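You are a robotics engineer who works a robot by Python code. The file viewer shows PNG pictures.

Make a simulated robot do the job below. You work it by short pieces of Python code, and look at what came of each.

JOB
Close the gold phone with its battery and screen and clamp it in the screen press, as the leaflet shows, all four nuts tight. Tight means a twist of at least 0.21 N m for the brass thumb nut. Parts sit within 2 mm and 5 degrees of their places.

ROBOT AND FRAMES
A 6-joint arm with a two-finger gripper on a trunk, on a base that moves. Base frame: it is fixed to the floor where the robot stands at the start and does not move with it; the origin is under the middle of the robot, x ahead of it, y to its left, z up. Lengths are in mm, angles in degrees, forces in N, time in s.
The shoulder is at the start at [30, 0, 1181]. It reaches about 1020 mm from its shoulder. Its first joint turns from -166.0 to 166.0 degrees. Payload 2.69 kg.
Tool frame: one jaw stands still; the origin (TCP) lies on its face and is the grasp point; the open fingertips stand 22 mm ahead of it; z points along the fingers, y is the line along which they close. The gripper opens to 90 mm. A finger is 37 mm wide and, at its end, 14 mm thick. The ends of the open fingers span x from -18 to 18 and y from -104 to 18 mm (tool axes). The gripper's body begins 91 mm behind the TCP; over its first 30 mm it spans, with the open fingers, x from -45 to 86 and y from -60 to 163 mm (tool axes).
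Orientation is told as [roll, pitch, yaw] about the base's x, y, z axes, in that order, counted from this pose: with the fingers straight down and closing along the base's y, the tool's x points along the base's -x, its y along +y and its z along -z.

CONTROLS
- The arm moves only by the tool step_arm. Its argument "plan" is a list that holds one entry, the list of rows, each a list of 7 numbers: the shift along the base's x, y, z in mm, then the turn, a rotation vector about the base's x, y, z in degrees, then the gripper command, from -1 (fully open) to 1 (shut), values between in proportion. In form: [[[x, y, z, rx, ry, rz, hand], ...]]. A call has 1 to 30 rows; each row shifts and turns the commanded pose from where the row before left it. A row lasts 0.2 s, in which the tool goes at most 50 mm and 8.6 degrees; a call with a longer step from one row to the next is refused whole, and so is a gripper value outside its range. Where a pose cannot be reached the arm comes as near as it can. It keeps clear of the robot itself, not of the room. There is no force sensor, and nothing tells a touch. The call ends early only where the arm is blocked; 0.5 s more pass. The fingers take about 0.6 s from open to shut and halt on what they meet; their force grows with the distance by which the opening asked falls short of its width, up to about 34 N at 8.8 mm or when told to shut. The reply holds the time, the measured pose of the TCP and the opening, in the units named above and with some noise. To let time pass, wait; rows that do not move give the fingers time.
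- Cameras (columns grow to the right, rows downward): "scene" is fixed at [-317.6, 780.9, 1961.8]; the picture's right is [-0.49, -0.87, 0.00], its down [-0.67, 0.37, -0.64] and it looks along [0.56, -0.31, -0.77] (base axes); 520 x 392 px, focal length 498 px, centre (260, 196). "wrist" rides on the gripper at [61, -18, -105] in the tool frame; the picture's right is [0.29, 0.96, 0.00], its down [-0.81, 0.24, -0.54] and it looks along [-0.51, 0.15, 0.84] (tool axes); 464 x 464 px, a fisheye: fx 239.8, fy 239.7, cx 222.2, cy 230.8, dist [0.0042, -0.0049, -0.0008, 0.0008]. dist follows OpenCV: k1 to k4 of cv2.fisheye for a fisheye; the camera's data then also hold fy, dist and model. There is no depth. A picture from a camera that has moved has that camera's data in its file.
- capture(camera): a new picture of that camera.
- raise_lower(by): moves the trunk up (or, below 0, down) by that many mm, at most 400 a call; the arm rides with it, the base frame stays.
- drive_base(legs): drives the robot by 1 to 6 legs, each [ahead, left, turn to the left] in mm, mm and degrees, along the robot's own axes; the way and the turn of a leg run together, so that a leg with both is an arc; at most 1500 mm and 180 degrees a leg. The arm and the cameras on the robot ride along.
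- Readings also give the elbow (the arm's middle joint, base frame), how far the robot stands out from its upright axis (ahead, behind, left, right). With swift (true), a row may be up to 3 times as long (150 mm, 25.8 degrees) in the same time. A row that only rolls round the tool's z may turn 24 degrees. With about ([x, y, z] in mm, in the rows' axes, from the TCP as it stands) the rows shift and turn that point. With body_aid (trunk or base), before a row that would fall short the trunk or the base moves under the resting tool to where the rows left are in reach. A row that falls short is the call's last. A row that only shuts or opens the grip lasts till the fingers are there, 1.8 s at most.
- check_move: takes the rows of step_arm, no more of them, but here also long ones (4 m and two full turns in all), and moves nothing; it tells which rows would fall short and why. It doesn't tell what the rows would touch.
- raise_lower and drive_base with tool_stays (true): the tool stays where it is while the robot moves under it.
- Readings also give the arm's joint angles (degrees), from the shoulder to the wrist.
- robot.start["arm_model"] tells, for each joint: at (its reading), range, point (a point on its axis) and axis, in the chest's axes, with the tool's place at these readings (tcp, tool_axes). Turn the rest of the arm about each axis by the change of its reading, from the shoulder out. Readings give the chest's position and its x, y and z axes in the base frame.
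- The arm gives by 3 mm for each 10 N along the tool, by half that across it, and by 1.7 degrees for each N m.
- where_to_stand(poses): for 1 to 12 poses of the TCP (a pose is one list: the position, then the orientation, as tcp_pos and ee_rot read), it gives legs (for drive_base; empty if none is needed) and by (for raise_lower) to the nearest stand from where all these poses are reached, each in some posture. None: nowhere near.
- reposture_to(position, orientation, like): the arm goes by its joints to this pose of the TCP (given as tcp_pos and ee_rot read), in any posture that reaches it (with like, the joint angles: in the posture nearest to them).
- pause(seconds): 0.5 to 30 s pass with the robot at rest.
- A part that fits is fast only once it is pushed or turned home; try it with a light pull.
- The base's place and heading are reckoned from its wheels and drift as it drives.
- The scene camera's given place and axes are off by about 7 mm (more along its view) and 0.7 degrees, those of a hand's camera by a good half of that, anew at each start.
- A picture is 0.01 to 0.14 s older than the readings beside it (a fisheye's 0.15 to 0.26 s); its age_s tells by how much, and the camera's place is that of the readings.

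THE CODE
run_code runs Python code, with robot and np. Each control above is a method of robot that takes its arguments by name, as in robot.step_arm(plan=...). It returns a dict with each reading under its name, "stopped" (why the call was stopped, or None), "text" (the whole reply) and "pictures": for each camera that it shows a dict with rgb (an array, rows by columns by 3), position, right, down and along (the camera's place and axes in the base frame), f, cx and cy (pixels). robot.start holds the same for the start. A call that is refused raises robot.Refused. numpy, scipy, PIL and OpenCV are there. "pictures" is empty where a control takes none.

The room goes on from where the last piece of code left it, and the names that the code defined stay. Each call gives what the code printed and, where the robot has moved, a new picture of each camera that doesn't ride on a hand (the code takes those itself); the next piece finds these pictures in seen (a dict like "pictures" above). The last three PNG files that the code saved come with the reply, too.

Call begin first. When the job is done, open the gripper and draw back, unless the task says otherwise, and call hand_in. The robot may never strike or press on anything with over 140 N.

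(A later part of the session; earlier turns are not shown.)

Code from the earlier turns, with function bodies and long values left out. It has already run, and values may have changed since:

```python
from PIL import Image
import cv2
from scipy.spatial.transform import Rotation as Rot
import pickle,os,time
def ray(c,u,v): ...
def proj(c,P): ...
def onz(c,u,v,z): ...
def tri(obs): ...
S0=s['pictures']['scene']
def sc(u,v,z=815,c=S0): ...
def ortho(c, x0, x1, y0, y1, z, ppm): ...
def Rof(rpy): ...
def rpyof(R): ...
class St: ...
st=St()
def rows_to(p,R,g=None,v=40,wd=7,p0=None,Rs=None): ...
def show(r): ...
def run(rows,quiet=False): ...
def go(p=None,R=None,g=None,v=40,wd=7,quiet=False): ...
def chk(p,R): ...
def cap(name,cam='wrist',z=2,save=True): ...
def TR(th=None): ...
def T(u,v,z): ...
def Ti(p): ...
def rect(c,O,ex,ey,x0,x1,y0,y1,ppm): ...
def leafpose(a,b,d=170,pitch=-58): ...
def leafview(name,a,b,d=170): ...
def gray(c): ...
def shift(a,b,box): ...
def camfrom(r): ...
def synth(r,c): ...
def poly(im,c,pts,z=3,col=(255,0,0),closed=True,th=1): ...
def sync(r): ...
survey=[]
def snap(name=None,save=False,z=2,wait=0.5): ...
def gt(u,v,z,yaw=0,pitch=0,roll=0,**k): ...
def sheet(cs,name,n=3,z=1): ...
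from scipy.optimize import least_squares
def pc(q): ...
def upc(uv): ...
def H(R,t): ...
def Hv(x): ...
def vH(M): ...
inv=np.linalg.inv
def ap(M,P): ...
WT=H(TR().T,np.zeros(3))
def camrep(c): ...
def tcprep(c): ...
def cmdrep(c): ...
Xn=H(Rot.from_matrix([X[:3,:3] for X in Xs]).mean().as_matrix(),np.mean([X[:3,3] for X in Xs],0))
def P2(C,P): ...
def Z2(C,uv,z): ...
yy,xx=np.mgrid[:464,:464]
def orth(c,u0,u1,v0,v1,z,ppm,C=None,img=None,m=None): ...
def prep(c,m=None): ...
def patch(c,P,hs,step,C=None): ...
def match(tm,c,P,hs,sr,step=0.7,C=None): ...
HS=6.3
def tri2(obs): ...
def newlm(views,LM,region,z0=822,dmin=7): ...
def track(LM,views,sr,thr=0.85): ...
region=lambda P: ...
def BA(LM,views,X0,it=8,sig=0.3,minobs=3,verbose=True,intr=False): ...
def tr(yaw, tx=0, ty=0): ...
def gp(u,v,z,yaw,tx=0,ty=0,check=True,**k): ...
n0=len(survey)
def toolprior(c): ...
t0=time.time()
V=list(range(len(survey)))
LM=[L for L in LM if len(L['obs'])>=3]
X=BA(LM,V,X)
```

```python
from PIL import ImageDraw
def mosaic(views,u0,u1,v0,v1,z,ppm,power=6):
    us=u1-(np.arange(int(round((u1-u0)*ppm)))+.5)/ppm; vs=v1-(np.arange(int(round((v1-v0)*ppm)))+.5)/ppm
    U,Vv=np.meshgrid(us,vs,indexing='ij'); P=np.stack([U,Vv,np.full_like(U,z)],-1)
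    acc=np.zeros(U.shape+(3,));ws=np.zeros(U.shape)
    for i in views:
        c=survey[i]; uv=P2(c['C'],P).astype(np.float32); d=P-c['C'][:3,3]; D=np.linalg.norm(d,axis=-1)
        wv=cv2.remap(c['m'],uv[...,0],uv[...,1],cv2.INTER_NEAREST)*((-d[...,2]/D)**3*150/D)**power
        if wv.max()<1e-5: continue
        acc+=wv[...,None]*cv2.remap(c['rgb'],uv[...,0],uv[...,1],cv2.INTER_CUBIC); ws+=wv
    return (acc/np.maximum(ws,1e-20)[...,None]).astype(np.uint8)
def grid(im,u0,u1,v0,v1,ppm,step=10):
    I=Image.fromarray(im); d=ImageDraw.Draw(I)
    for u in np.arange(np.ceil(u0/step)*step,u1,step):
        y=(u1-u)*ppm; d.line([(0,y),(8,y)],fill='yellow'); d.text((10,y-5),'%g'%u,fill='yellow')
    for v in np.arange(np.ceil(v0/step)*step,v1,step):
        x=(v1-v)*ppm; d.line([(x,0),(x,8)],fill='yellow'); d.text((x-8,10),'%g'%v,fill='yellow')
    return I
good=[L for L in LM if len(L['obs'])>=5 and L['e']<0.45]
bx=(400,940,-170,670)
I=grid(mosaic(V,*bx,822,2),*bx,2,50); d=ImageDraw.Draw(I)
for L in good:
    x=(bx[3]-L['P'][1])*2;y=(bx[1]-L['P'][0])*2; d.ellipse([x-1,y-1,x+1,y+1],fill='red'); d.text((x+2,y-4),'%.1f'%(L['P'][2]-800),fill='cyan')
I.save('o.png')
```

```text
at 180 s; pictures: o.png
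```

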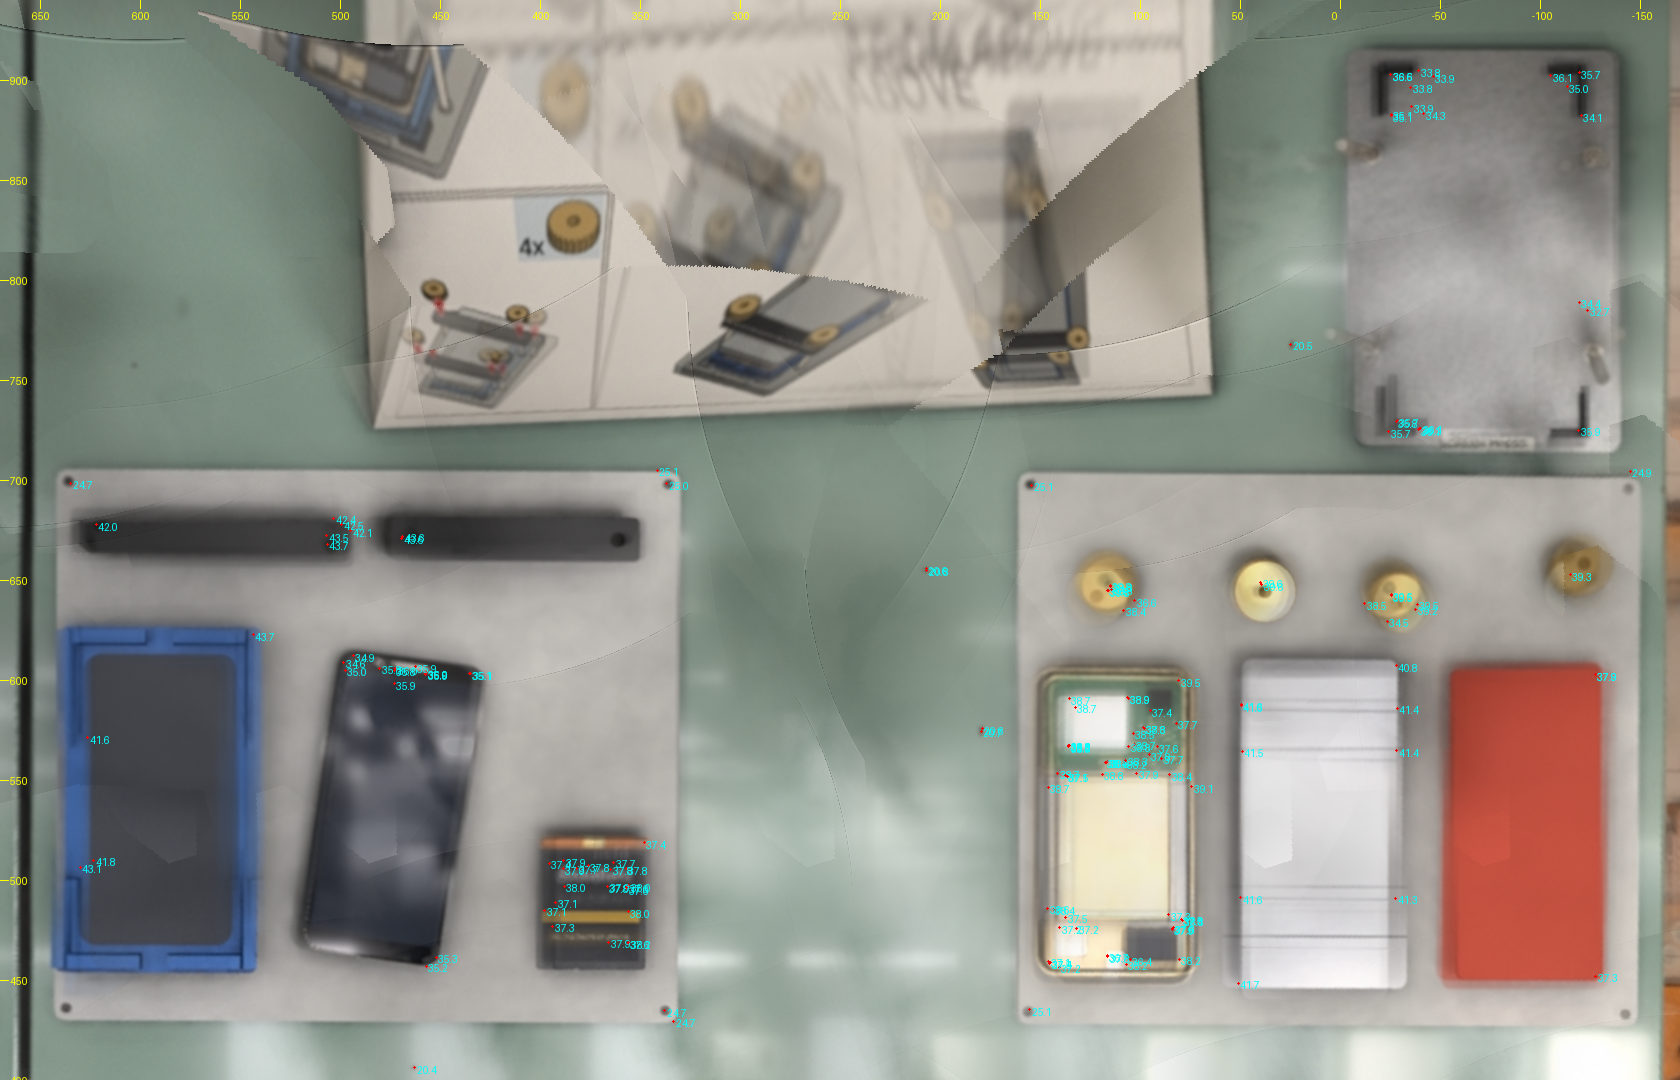

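```python
def mos(name,u0,u1,v0,v1,z,ppm=6,views=None,power=5,gain=1.0):
    im=mosaic(views or V,u0,u1,v0,v1,z,ppm,power)
    im=(255*(im/255.)**(1/gain)).astype(np.uint8)
    I=grid(im,u0,u1,v0,v1,ppm)
    if name: I.save(name+'.png')
    return I
mos('o',445,635,530,650,843,gain=1.4)
mos('p',705,925,-150,5,835,5)
mos('q',440,615,60,165,839)
```

```text
at 180 s; pictures: o.png, p.png, q.png
```

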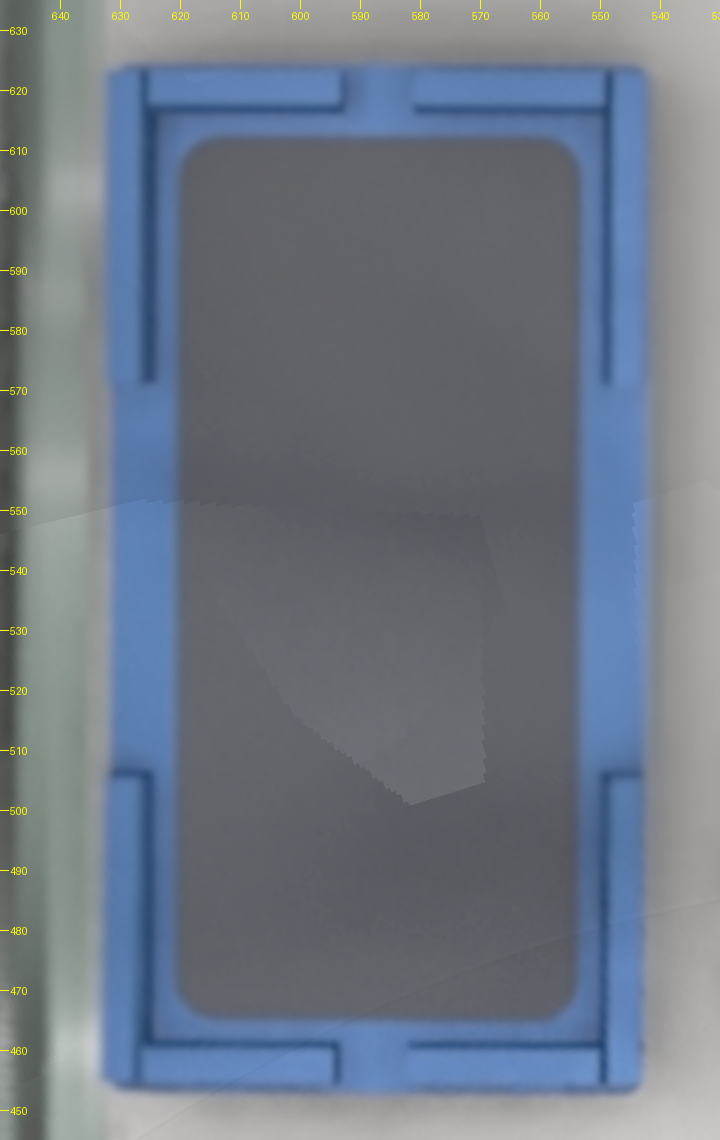

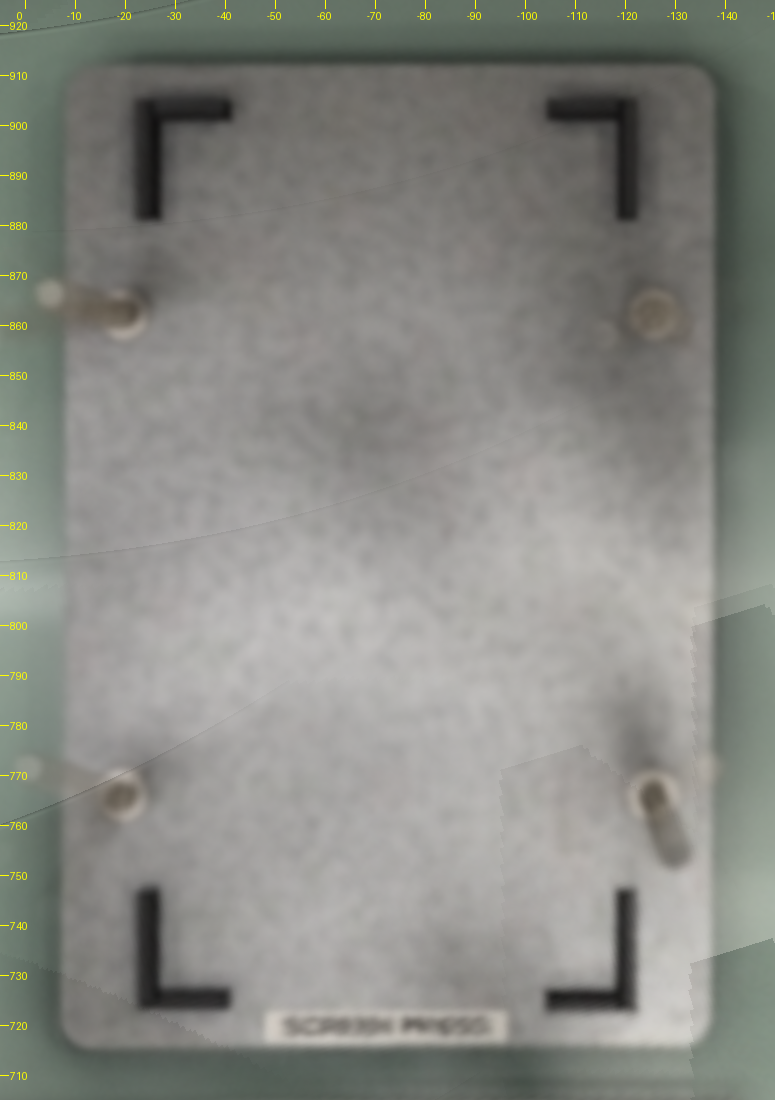

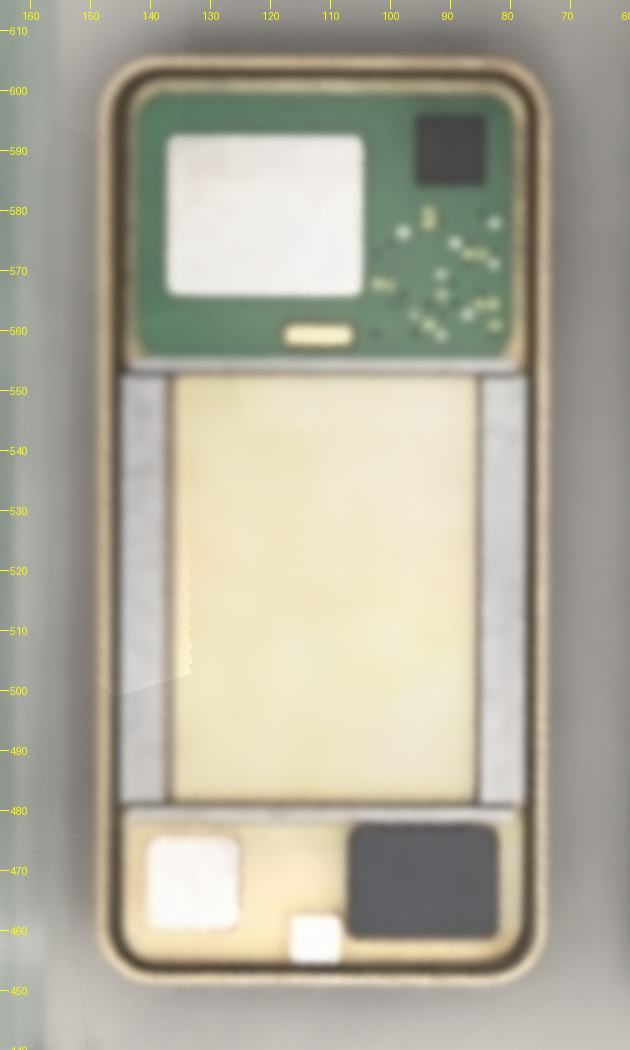

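```python
gp(540,500,1000,180); gp(540,400,1100,90); gp(540,400,1150,0)
SC=S0
zt=-SC['right']; 
for sx in (1,-1):
    xt=sx*SC['along']; yt=np.cross(zt,xt); R=Rot.from_matrix(np.array([xt,yt,zt]).T).as_matrix()
    p=SC['position']+400*SC['along']+R@np.array([0,30,30])
    print(p,rpyof(R)); chk(p,R)
```

```text
[ -98.45  692.74 1636.22] [-90.   -49.97 150.79]
every row is in reach
[ -58.35  670.31 1674.82] [ 90.    49.97 -29.21]
would fall short: row 5, 6 (row 5: joint 6 at its end (1 is at the shoulder); short by 83.0 mm and 16.0 degrees; another posture of the arm reaches the last pose; with body_aid the robot looks for a place from which the rows are in reach)
at 187 s; pictures: scene
```

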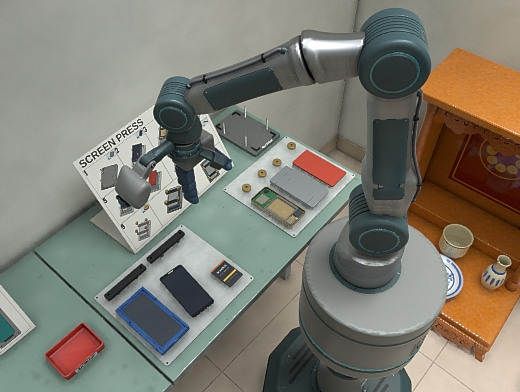

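```python
home=(st.p.copy(),st.R.copy())
xt=SC['along']; yt=np.cross(zt,xt); R=Rot.from_matrix(np.array([xt,yt,zt]).T).as_matrix()
p=SC['position']+400*SC['along']+R@np.array([0,30,30])
go(st.p+[0,0,100],quiet=True)
go(p,R)
JV={}
for g in (-1,-0.7,-0.2,0.35,0.6,1):
    run([[0,0,0,0,0,0,g]]*2,True); r=robot.pause(seconds=0.7); st.last=r
    a=cap('js','scene',save=False); b=cap('jw',save=False); JV[g]=(a,b,r['width'])
    print(g,r['width'],r['tcp_pos'],r['ee_rot'])
sheet([JV[g][0]['rgb'][60:330,110:410] for g in JV],'o',3,2)
run([[0,0,0,0,0,0,-1]]*2,True)
```

```text
t 192.8 tcp [-97.2, 692.0, 1635.2] rot [-90.0, -49.6, 150.5] w 89.8 q [-123.8, 3.7, 0.0, 73.6, -88.7, 84.1, 36.9]  
   err [ 1.25 -0.74 -1.02] [-0.18 -0.32 -0.29]
-1 89.8 [-97.3, 692.0, 1635.1] [-89.9, -49.6, 150.4]
-0.7 76.3 [-98.0, 692.8, 1634.5] [-89.9, -49.6, 150.4]
-0.2 53.9 [-97.5, 693.1, 1635.3] [-89.9, -49.4, 150.4]
0.35 29.6 [-98.1, 692.3, 1635.2] [-89.9, -49.4, 150.4]
0.6 17.7 [-98.3, 692.3, 1635.0] [-89.8, -49.4, 150.3]
1 0.0 [-98.2, 691.8, 1634.8] [-89.8, -49.3, 150.3]
at 203 s; pictures: scene, o.png
```

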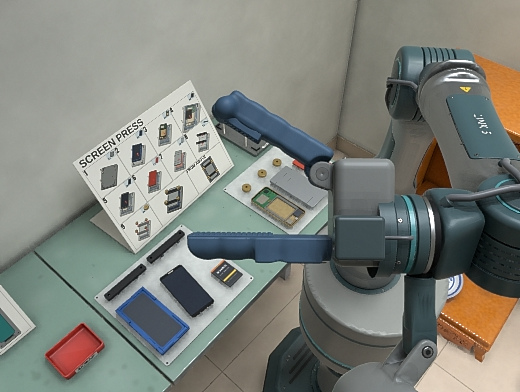

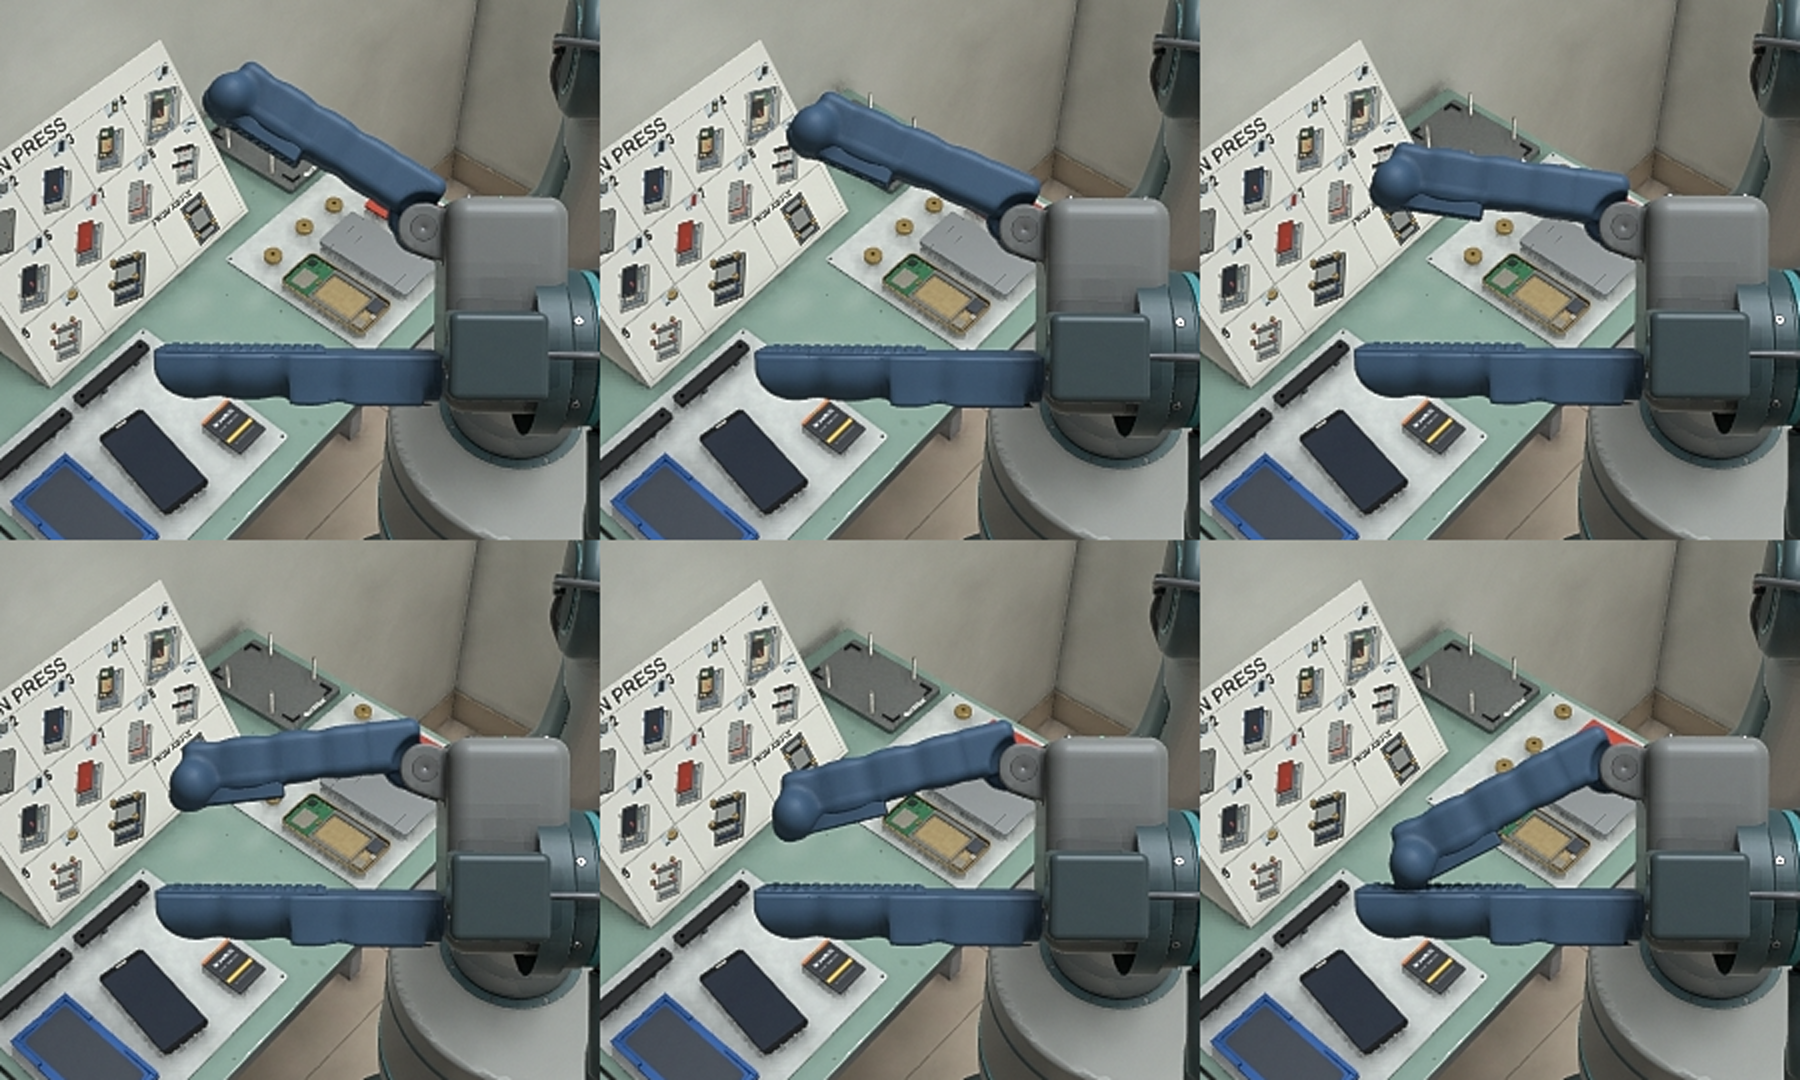

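```python
def toolrect(c,p,R,x,y0,y1,z0,z1,ppm):
    ys=y0+(np.arange(int((y1-y0)*ppm))+.5)/ppm; zs=z0+(np.arange(int((z1-z0)*ppm))+.5)/ppm
    Y,Z=np.meshgrid(ys,zs)
    uv=proj(c,p+np.stack([np.full_like(Y,x),Y,Z],-1)@R.T).astype(np.float32)
    im=cv2.remap(c['rgb'],uv[...,0],uv[...,1],cv2.INTER_CUBIC)
    I=Image.fromarray(im); d=ImageDraw.Draw(I)
    for y in range(int(np.ceil(y0/10))*10,y1,10):
        d.text(((y-y0)*ppm-8,0),str(y),fill='yellow')
        for z in range(int(np.ceil(z0/10))*10,z1,10):
            a,b=(y-y0)*ppm,(z-z0)*ppm; d.ellipse([a-1,b-1,a+1,b+1],fill='red')
    for z in range(int(np.ceil(z0/10))*10,z1,10): d.text((0,(z-z0)*ppm-5),str(z),fill='yellow')
    return np.array(I)
pm=np.mean([JV[g][0]['tcp'] for g in JV],0); Rm=Rof(JV[-0.2][0]['rot'])
sheet([toolrect(JV[g][0],pm,Rm,0,-120,30,-100,35,6) for g in (-1,-0.7,-0.2,0.35)],'o',2)
# a second direction: looking at the inner face of the moving jaw
Rz=Rot.from_rotvec(st.R[:,2]*np.radians(65)).as_matrix()
for sgn in (1,-1):
    R2=Rot.from_rotvec(st.R[:,2]*np.radians(60*sgn)).as_matrix()@st.R
    print(sgn,R2[:,1]@SC['along']); chk(st.p,R2)
```

```text
1 -0.8660252563166878
every row is in reach
-1 0.8660252563166867
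every row is in reach
at 203 s; pictures: scene, o.png
```

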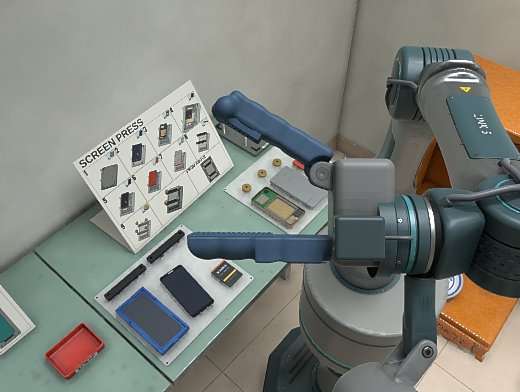

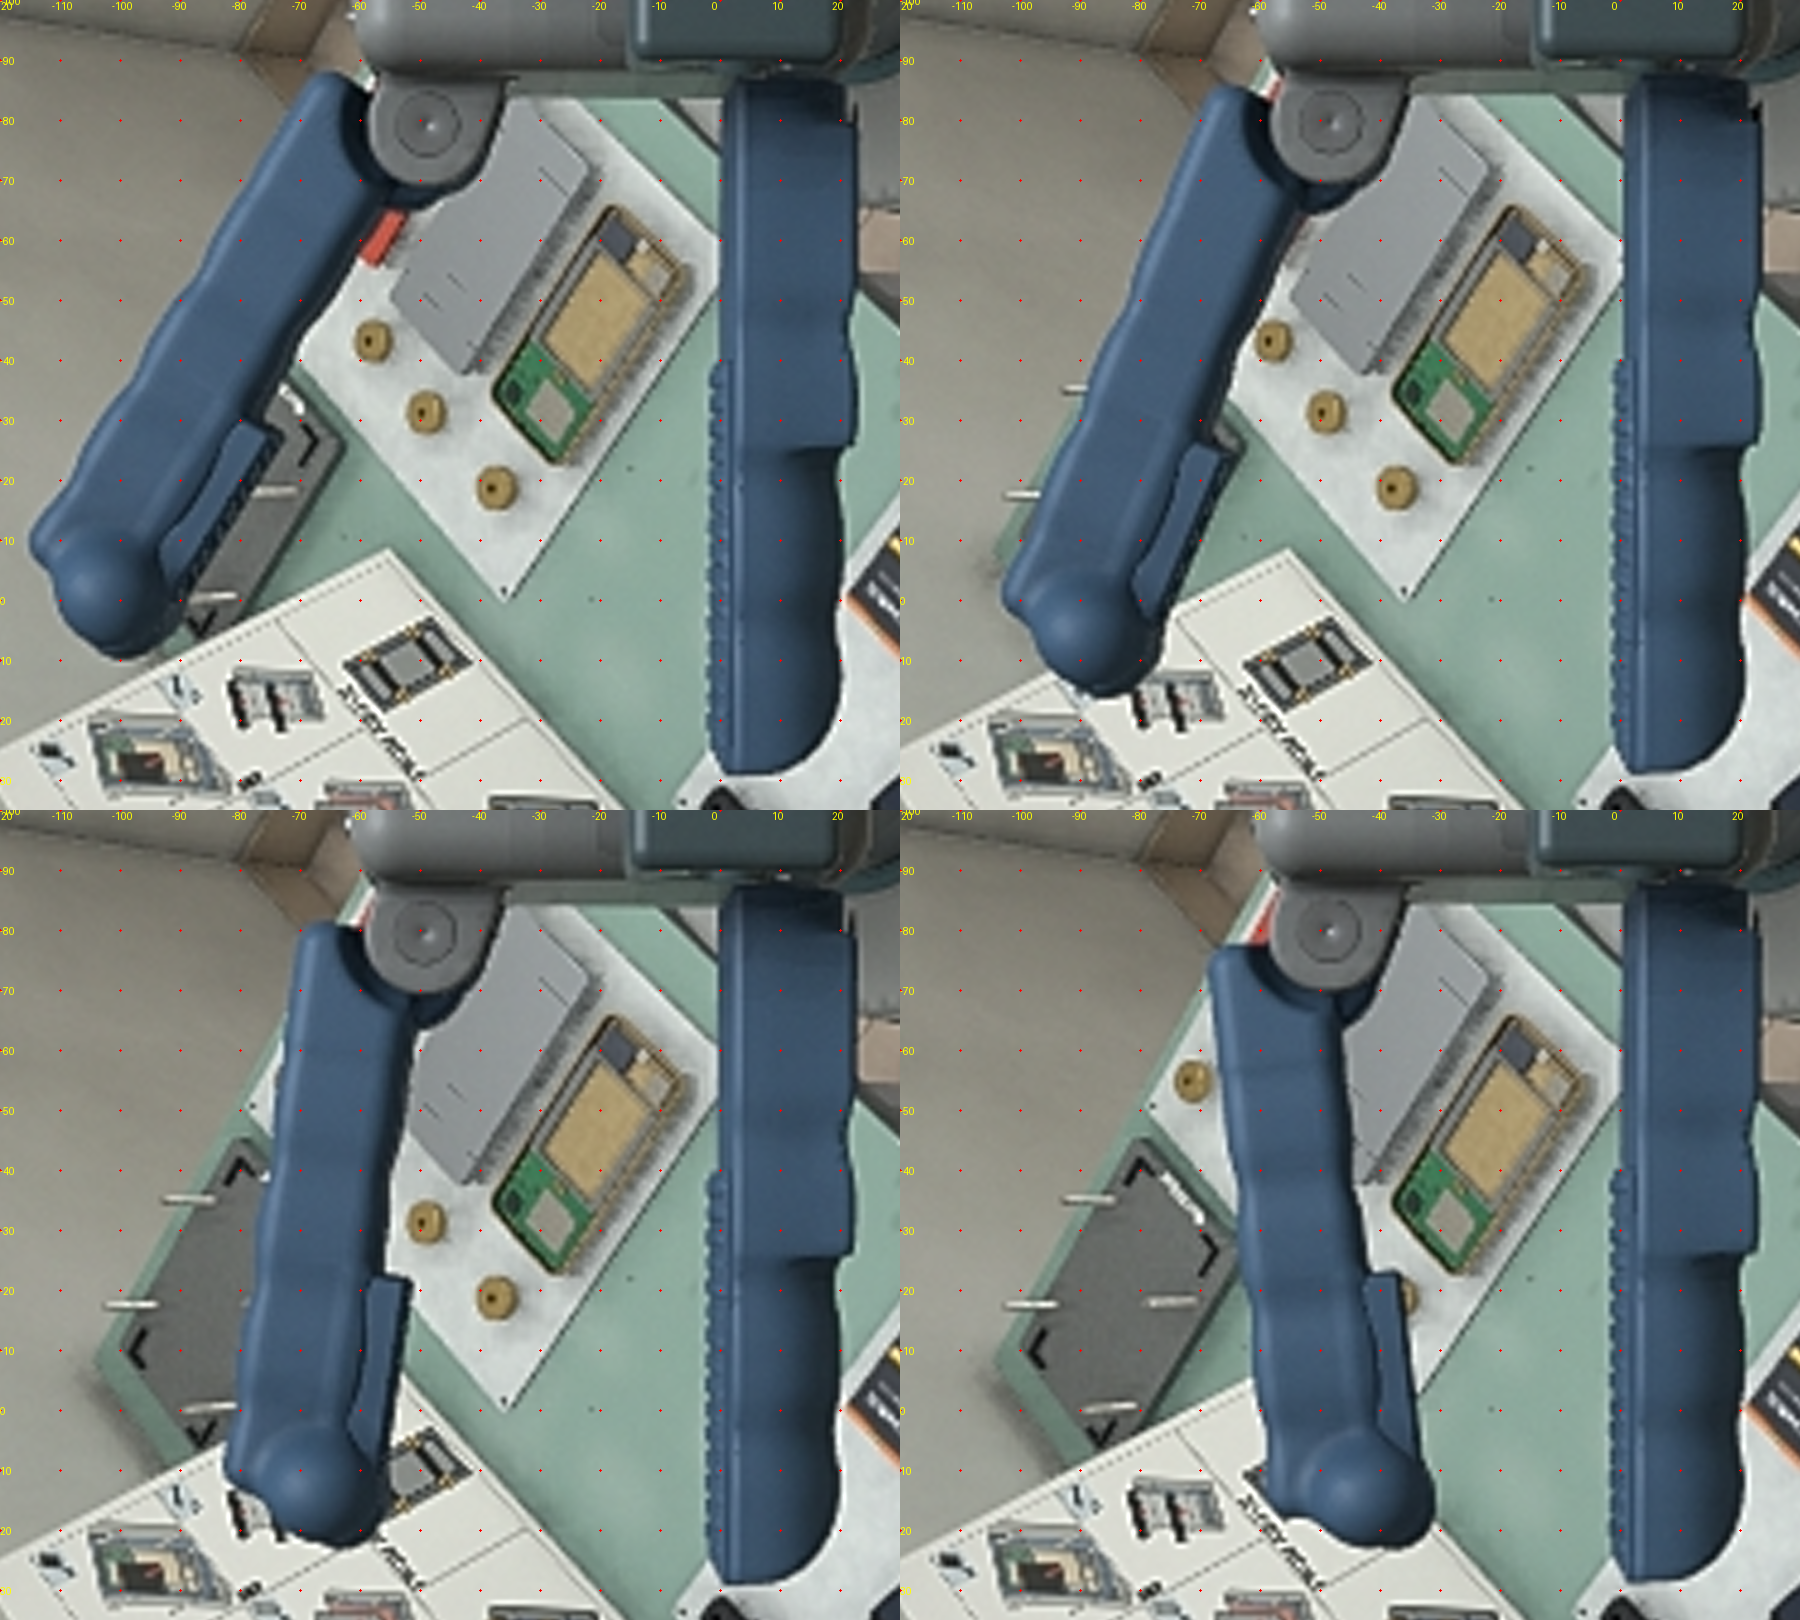

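```python
Rside=st.R.copy()
def rollv(deg): return Rot.from_rotvec(Rside[:,2]*np.radians(deg)).as_matrix()@Rside
outs=[]
for deg,g in [(-60,-1),(-90,0.3),(-45,0.3)]:
    go(st.p,rollv(deg),g=g,quiet=True); r=robot.pause(seconds=0.7); st.last=r
    a=cap('js%d'%deg,'scene',save=False); outs.append(a['rgb'][100:330,130:380]); print(r['tcp_pos'],r['ee_rot'],r['width'])
sheet(outs,'o',2,3)
go(st.p,Rside,g=-1,quiet=True)
go(home[0]+[0,0,100],home[1]); go(*home)
```

```text
[-97.8, 690.6, 1634.1] [-90.3, 10.3, 150.8] 90.0
[-97.2, 691.6, 1634.1] [-89.9, 40.4, 150.9] 31.2
[-96.3, 692.1, 1635.4] [-90.3, -4.3, 150.6] 31.2
t 216.6 tcp [362.1, 570.1, 1247.1] rot [0.1, 0.9, 21.4] w 89.2 q [-34.2, -1.6, 0.0, 102.6, 0.4, 79.5, 33.4]  
   err [ 1.31  3.15 -2.9 ] [-0.23  0.88  0.4 ]
t 218.4 tcp [362.8, 567.9, 1149.8] rot [-0.2, 0.3, 21.4] w 89.2 q [-33.9, 1.2, 0.0, 114.6, 0.1, 64.3, 33.2]  
   err [ 2.01  0.95 -0.2 ] [-0.29  0.21  0.4 ]
at 218 s; pictures: scene, o.png
```

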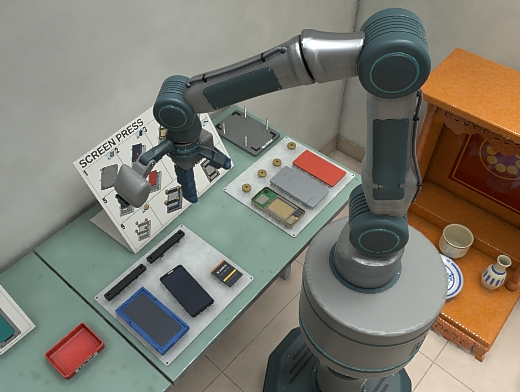

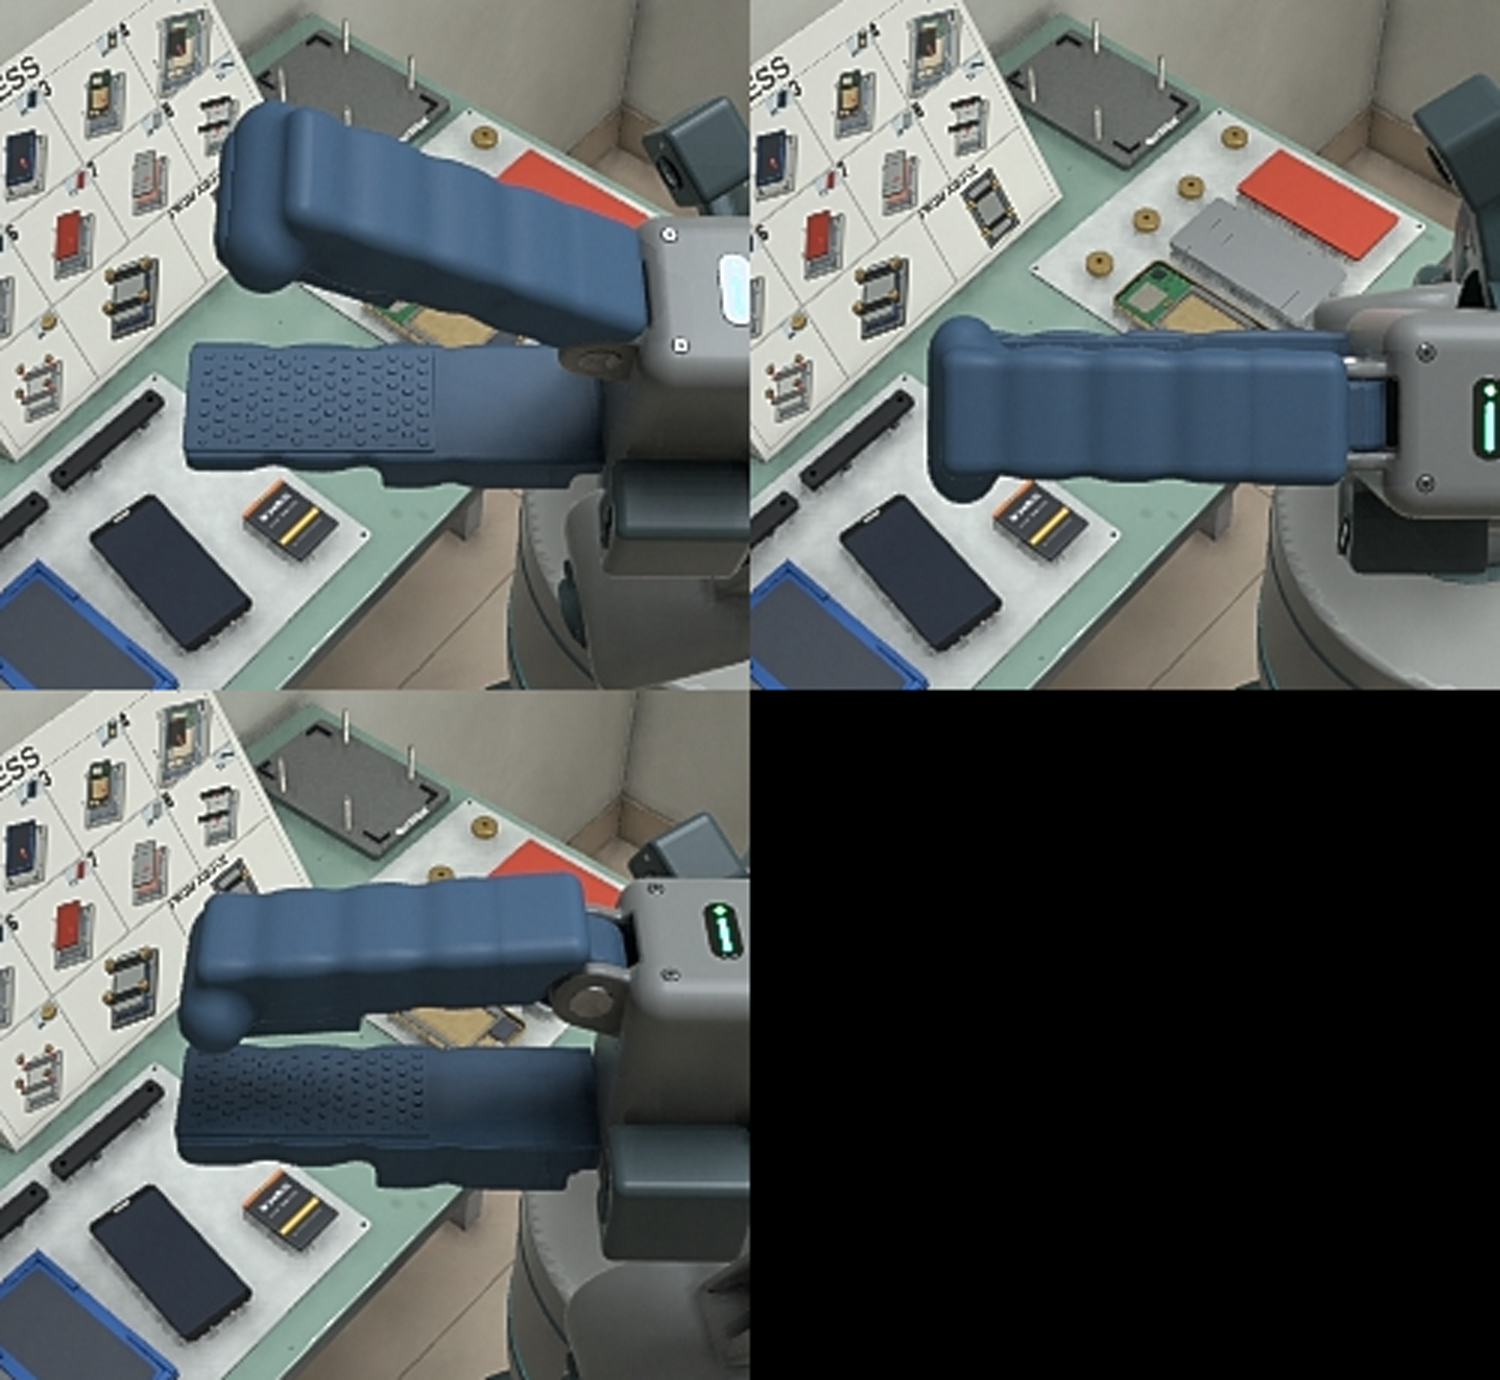

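```python
HING=np.array([-48.5,-85.]); JL=92.; JR=9.6
def capc(w):
    y=-(w+JR); return np.array([y,HING[1]+np.sqrt(JL**2-(y-HING[0])**2)])
def jawmask(w):
    m=np.ones((464,464),np.uint8); m[np.hypot(xx-222.2,yy-230.8)>256]=0
    cv2.fillPoly(m,[np.array([(0,290),(58,290),(84,310),(94,366),(202,388),(202,250),(222,185),(240,185),(258,210),(266,244),(283,250),(310,360),(305,392),(332,402),(345,464),(0,464)])],0)
    c=capc(w); d=(c-HING)/JL; n=np.array([d[1],-d[0]])
    pts=[]
    for a in np.linspace(0,2*np.pi,16):
        for x,r in((-24,6),(-16,11.5),(16,11.5),(24,6)): pts.append([x,*(c+r*np.array([np.cos(a),np.sin(a)]))])
    Xi=inv(X)
    cv2.fillConvexPoly(m,cv2.convexHull(pc(ap(Xi,pts)).astype(np.int32)),0)
    for s0 in np.arange(0,JL-5,6):
        pts=[[x,*(HING+d*s_+n*k)] for x in(-18,18) for s_ in(s0,s0+8) for k in(-20,10 if s0>50 else 4)]
        cv2.fillConvexPoly(m,cv2.convexHull(pc(ap(Xi,pts)).astype(np.int32)),0)
    return m
outs=[]
for g in JV:
    im=JV[g][1]['rgb'].copy(); m=jawmask(JV[g][2]); im[m==0]=im[m==0]//2+np.array([60,0,0],np.uint8)
    c_=capc(JV[g][2])
    for x in (-14,14):
        uv=pc(ap(inv(X),[x,*c_])); cv2.circle(im,tuple(np.round(uv).astype(int)),1,(255,255,0),-1)
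    for a,b in [((-18,0,22),(18,0,22)),((18,0,22),(18,0,-40))]:
        uv=pc(ap(inv(X),np.linspace(a,b,10))); cv2.polylines(im,[np.round(uv*16).astype(np.int32)],False,(0,255,0),1,cv2.LINE_AA,4)
    outs.append(im[120:350,:300])
sheet(outs,'o',3,2)
GL=[L for L in LM if len(L['obs'])>=4 and L.get('e',9)<0.5]
for L in GL:
    c=survey[L['ref']]; L['P0']=Z2(c['C'],L['uv'],L['P'][2]); L['tm']=patch(c,L['P0'],HS,0.7)[0]
gone=[]  # boxes (u0,u1,v0,v1) whose landmarks are no longer valid
def solvepose(C0,P,uv,sig=0.25,sp_=(.5,.5,.5,.06,.06,.06),Xc=None):
    sp_=np.array(sp_)
    def f(x):
        C=C0@inv(X)@Hv(x)@X; e=(P2(C,P)-uv)/sig
        n=np.linalg.norm(e,axis=1,keepdims=True)+1e-9
        return np.r_[(e*np.sqrt(4*np.log1p(n**2/4))/n).ravel(),x/sp_]
    o=least_squares(f,np.zeros(6),x_scale=sp_); return C0@inv(X)@Hv(o.x)@X,o.x
def locate(c,verbose=True):
    C0=toolprior(c)@X; c['C']=C0; P=[];U=[]
    for L in GL:
        p=L['P']
        if any(b[0]<p[0]<b[1] and b[2]<p[1]<b[3] for b in gone): continue
        r=match(L['tm'],c,p,HS,2.8)
        if r and r[1]>0.85: P.append(p);U.append(r[0])
    if len(P)>=2:
        P=np.array(P);U=np.array(U); c['C'],x=solvepose(C0,P,U); e=np.linalg.norm(P2(c['C'],P)-U,axis=1)
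        if verbose: print('  loc n',len(P),'med %.2f'%np.median(e),'dx',x[:3])
    elif verbose: print('  loc: none')
    c['T']=c['C']@inv(X); return c['T']
def look(name=None,save=False,z=2,loc=True,verbose=False):
    c=snap(name,save,z); prep(c,jawmask(c['w'])); c['C']=toolprior(c)@X; c['T']=c['C']@inv(X)
    if loc: locate(c,verbose)
    return c
def cmdT(): return WT@H(st.R,st.p)
def goT(M,**k):
    B=inv(WT)@M; k.setdefault('quiet',True); return go(B[:3,3],B[:3,:3],**k)
def errT(M,Tm):
    return np.r_[M[:3,3]-Tm[:3,3],Rot.from_matrix(M[:3,:3]@Tm[:3,:3].T).as_rotvec(degrees=True)]
gp(600,200,930,0); gp(600,130,890,0)
for d in [(0,0,0),(.5,0,0),(.5,0,0),(.5,0,0),(-.5,0,0),(-.5,0,0),(0,.5,0),(0,.5,0),(0,-.5,0),(0,-.5,0),(0,0,-.5),(0,0,-.5),(0,0,.5),(0,0,.5)]:
    go(st.p+T(*d),quiet=True); c=look(); print(d,c['T'][:3,3],errT(c['T'],cmdT()),'prior',toolprior(c)[:3,3]-c['T'][:3,3])
```

```text
(0, 0, 0) [601.51 127.18 888.64] [ 1.51 -2.82 -1.36 -0.03  0.33  0.4 ] prior [ 1.29 -0.17 -0.49]
(0.5, 0, 0) [601.82 127.77 889.51] [ 1.32 -2.23 -0.49 -0.04  0.29  0.4 ] prior [-0.48  0.7  -0.3 ]
(0.5, 0, 0) [601.78 127.77 889.49] [ 0.78 -2.23 -0.51 -0.04  0.28  0.4 ] prior [-0.5   0.67 -0.27]
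(0.5, 0, 0) [602.05 128.31 889.45] [ 0.55 -1.69 -0.55 -0.    0.3   0.39] prior [-0.17 -0.52 -0.02]
(-0.5, 0, 0) [601.52 128.24 888.32] [ 0.52 -1.76 -1.68 -0.02  0.3   0.39] prior [-0.65  0.72  0.14]
(-0.5, 0, 0) [601.09 128.16 889.25] [ 0.59 -1.84 -0.75 -0.04  0.32  0.4 ] prior [-0.66 -0.05  0.11]
(0, 0.5, 0) [601.07 128.17 889.25] [ 0.57 -2.33 -0.75 -0.05  0.31  0.39] prior [-0.68 -0.04  0.12]
(0, 0.5, 0) [600.75 129.51 889.12] [ 0.25 -1.49 -0.88 -0.03  0.33  0.41] prior [-0.07  0.58 -0.88]
(0, -0.5, 0) [601.58 129.27 888.98] [ 1.08 -1.23 -1.02 -0.03  0.3   0.39] prior [-0.33 -0.47 -0.1 ]
(0, -0.5, 0) [601.6  129.27 889.01] [ 1.1  -0.73 -0.99 -0.03  0.3   0.39] prior [-0.34 -0.47 -0.12]
(0, 0, -0.5) [601.59 129.27 889.03] [ 1.09 -0.73 -0.47 -0.02  0.3   0.4 ] prior [-0.34 -0.47 -0.15]
(0, 0, -0.5) [601.65 128.01 887.28] [ 1.15 -1.99 -1.72  0.    0.32  0.39] prior [-0.74 -0.04  0.01]
(0, 0, 0.5) [601.19 127.93 888.21] [ 0.69 -2.07 -1.29 -0.02  0.31  0.4 ] prior [-0.01 -0.15  0.16]
(0, 0, 0.5) [601.59 127.7  889.02] [ 1.09 -2.3  -0.98 -0.02  0.26  0.4 ] prior [-0.57  0.97 -0.17]
at 236 s; pictures: scene, o.png
```

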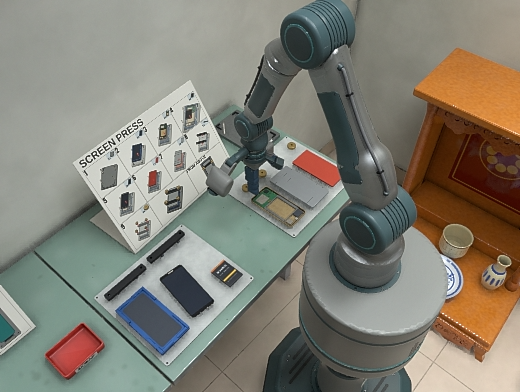

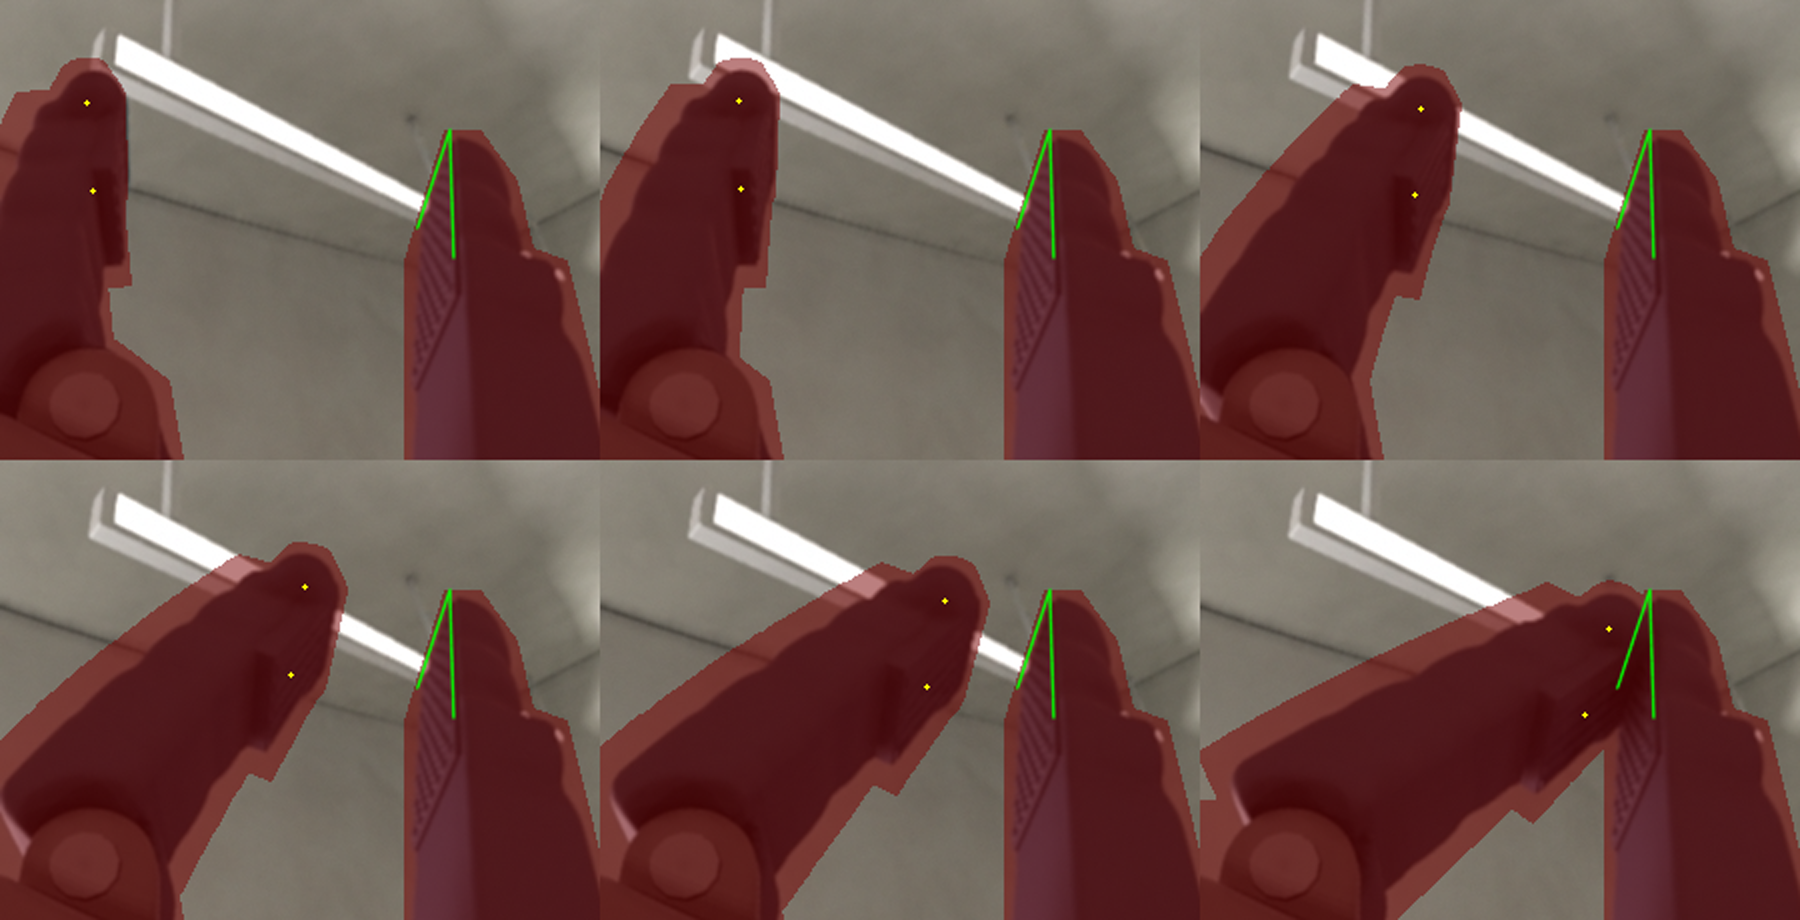

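```python
def gw(w): return float(np.clip(1-w/45.,-1,1))
def TM(u,v,z,yaw,tx=0,ty=0): return WT@H(tr(yaw,tx,ty),T(u,v,z))
go(g=gw(50),quiet=True)
gp(590,255,880,0); gp(590,255,847,0)
for i in range(9):
    c=look(); print(c['w'],'cmd z %.1f'%cmdT()[2,3],'vis',c['T'][:3,3],'prior z %.1f'%toolprior(c)[2,3],errT(c['T'],cmdT()))
    if c['T'][2,3]-cmdT()[2,3]>2.2: break
    go(st.p+[0,0,-1.2],quiet=True)
Image.fromarray(c['rgb']).resize((928,928),Image.LANCZOS).save('o.png')
go(st.p+[0,0,30],quiet=True)
```

```text
49.5 cmd z 847.0 vis [592.67 253.81 846.07] prior z 846.7 [ 2.67 -1.19 -0.93 -0.08  0.42  0.34]
49.5 cmd z 845.8 vis [592.15 252.45 844.87] prior z 844.4 [ 2.15 -2.55 -0.93 -0.04  0.28  0.34]
49.5 cmd z 844.6 vis [591.65 252.27 843.23] prior z 843.8 [ 1.65 -2.73 -1.37 -0.07  0.33  0.32]
49.5 cmd z 843.4 vis [591.14 252.69 842.04] prior z 842.0 [ 1.14 -2.31 -1.36 -0.04  0.35  0.32]
49.5 cmd z 842.2 vis [591.11 252.73 841.95] prior z 841.9 [ 1.11 -2.27 -0.25 -0.02  0.27  0.34]
49.5 cmd z 841.0 vis [591.07 252.78 841.94] prior z 841.7 [ 1.07 -2.22  0.94 -0.07  0.19  0.26]
49.5 cmd z 839.8 vis [591.02 252.86 841.92] prior z 841.7 [ 1.02 -2.14  2.12 -0.1   0.1   0.26]
49.5 cmd z 838.6 vis [591.02 252.76 841.89] prior z 842.3 [ 1.02 -2.24  3.29 -0.08  0.05  0.25]
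at 247 s; pictures: scene, o.png
```

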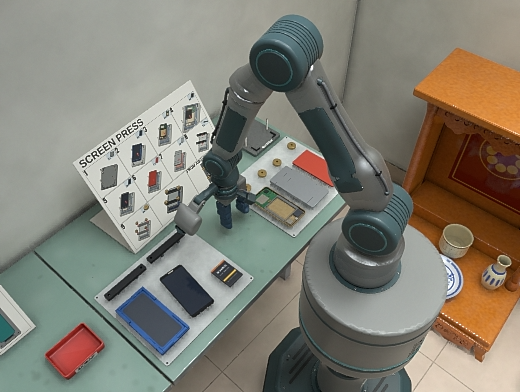

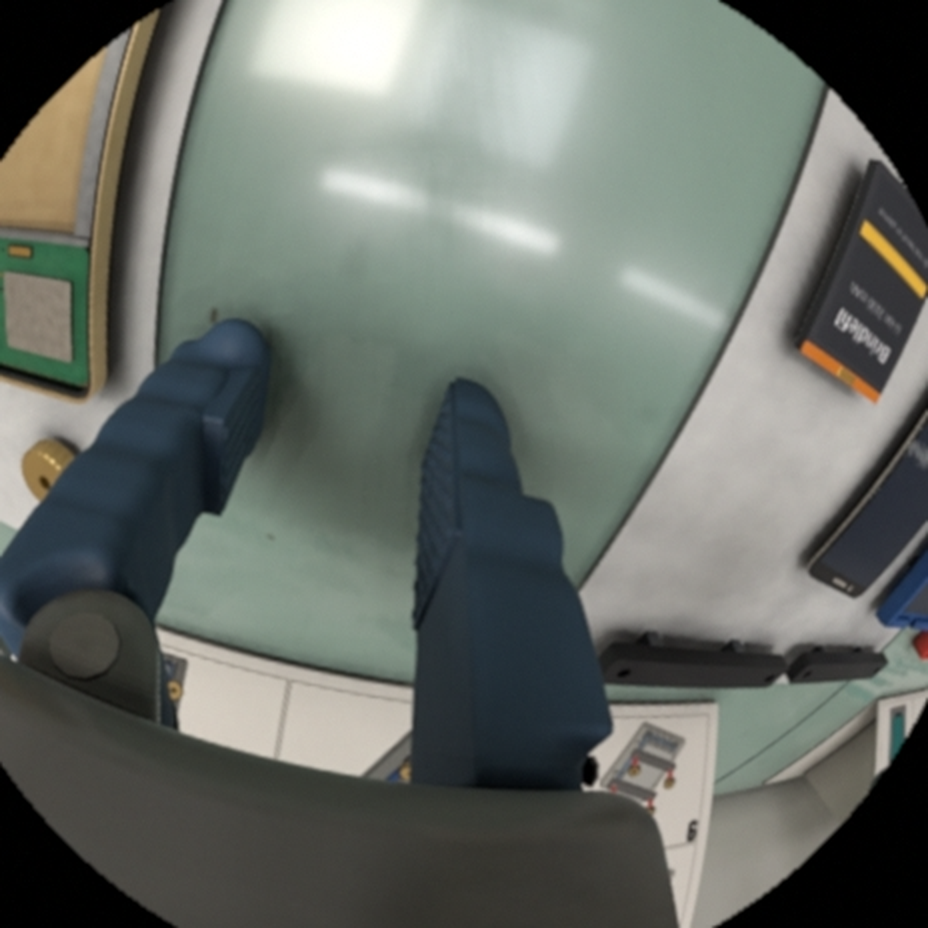

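```python
ZT=820.6; TIP=21.4
def lowest(M,w):
    c=capc(w); 
    return ap(M,[[18,0,TIP],[-18,0,TIP]])[:,2].min(), ap(M,[[14,*c],[-14,*c]])[:,2].min()-JR
def touch(w,a,v):
    go(g=gw(w),quiet=True)
    M=TM(590,v,0,0,a); z=ZT-min(lowest(M,w))
    gp(590,v,z+20,0,a); gp(590,v,z+4,0,a); out=[]
    for i in range(9):
        c=look(); e=c['T'][2,3]-cmdT()[2,3]; out.append((np.array(lowest(c['T'],c['w']))-ZT,e))
        if len(out)>2 and e-out[0][1]>2.2: break
        go(st.p+[0,0,-1.5],quiet=True)
    print('w',w,'->',c['w'],'a',a,'(tip,capsule) over table, err:',[(x.round(2).tolist(),round(e,1)) for x,e in out])
    go(st.p+[0,0,25],quiet=True)
touch(76,18,285); touch(51,15,270); touch(28,16,260); touch(5,10,250)
```

```text
w 76 -> 75.3 a 18 (tip,capsule) over table, err: [([17.03, 2.59], np.float64(-1.8)), ([15.25, 0.86], np.float64(-2.1)), ([14.8, 0.77], np.float64(-1.0)), ([14.46, 0.68], np.float64(0.1)), ([13.06, 0.35], np.float64(0.3)), ([12.87, 0.66], np.float64(1.7))]
w 51 -> 50.1 a 15 (tip,capsule) over table, err: [([13.57, 3.02], np.float64(-1.0)), ([12.81, 2.2], np.float64(-0.2)), ([11.13, 0.53], np.float64(-0.4)), ([10.39, 0.1], np.float64(0.3)), ([10.11, 0.18], np.float64(1.6))]
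w 28 -> 26.7 a 16 (tip,capsule) over table, err: [([7.83, 2.67], np.float64(-1.6)), ([7.13, 1.97], np.float64(-0.8)), ([5.7, 0.56], np.float64(-0.7)), ([4.72, -0.41], np.float64(-0.2)), ([4.3, -0.4], np.float64(0.9))]
w 5 -> 5.5 a 10 (tip,capsule) over table, err: [([2.59, 10.85], np.float64(-1.3)), ([1.13, 9.4], np.float64(-1.3)), ([-0.18, 8.09], np.float64(-1.1)), ([-0.26, 7.99], np.float64(0.3)), ([-0.17, 8.04], np.float64(1.9))]
at 275 s; pictures: scene
```

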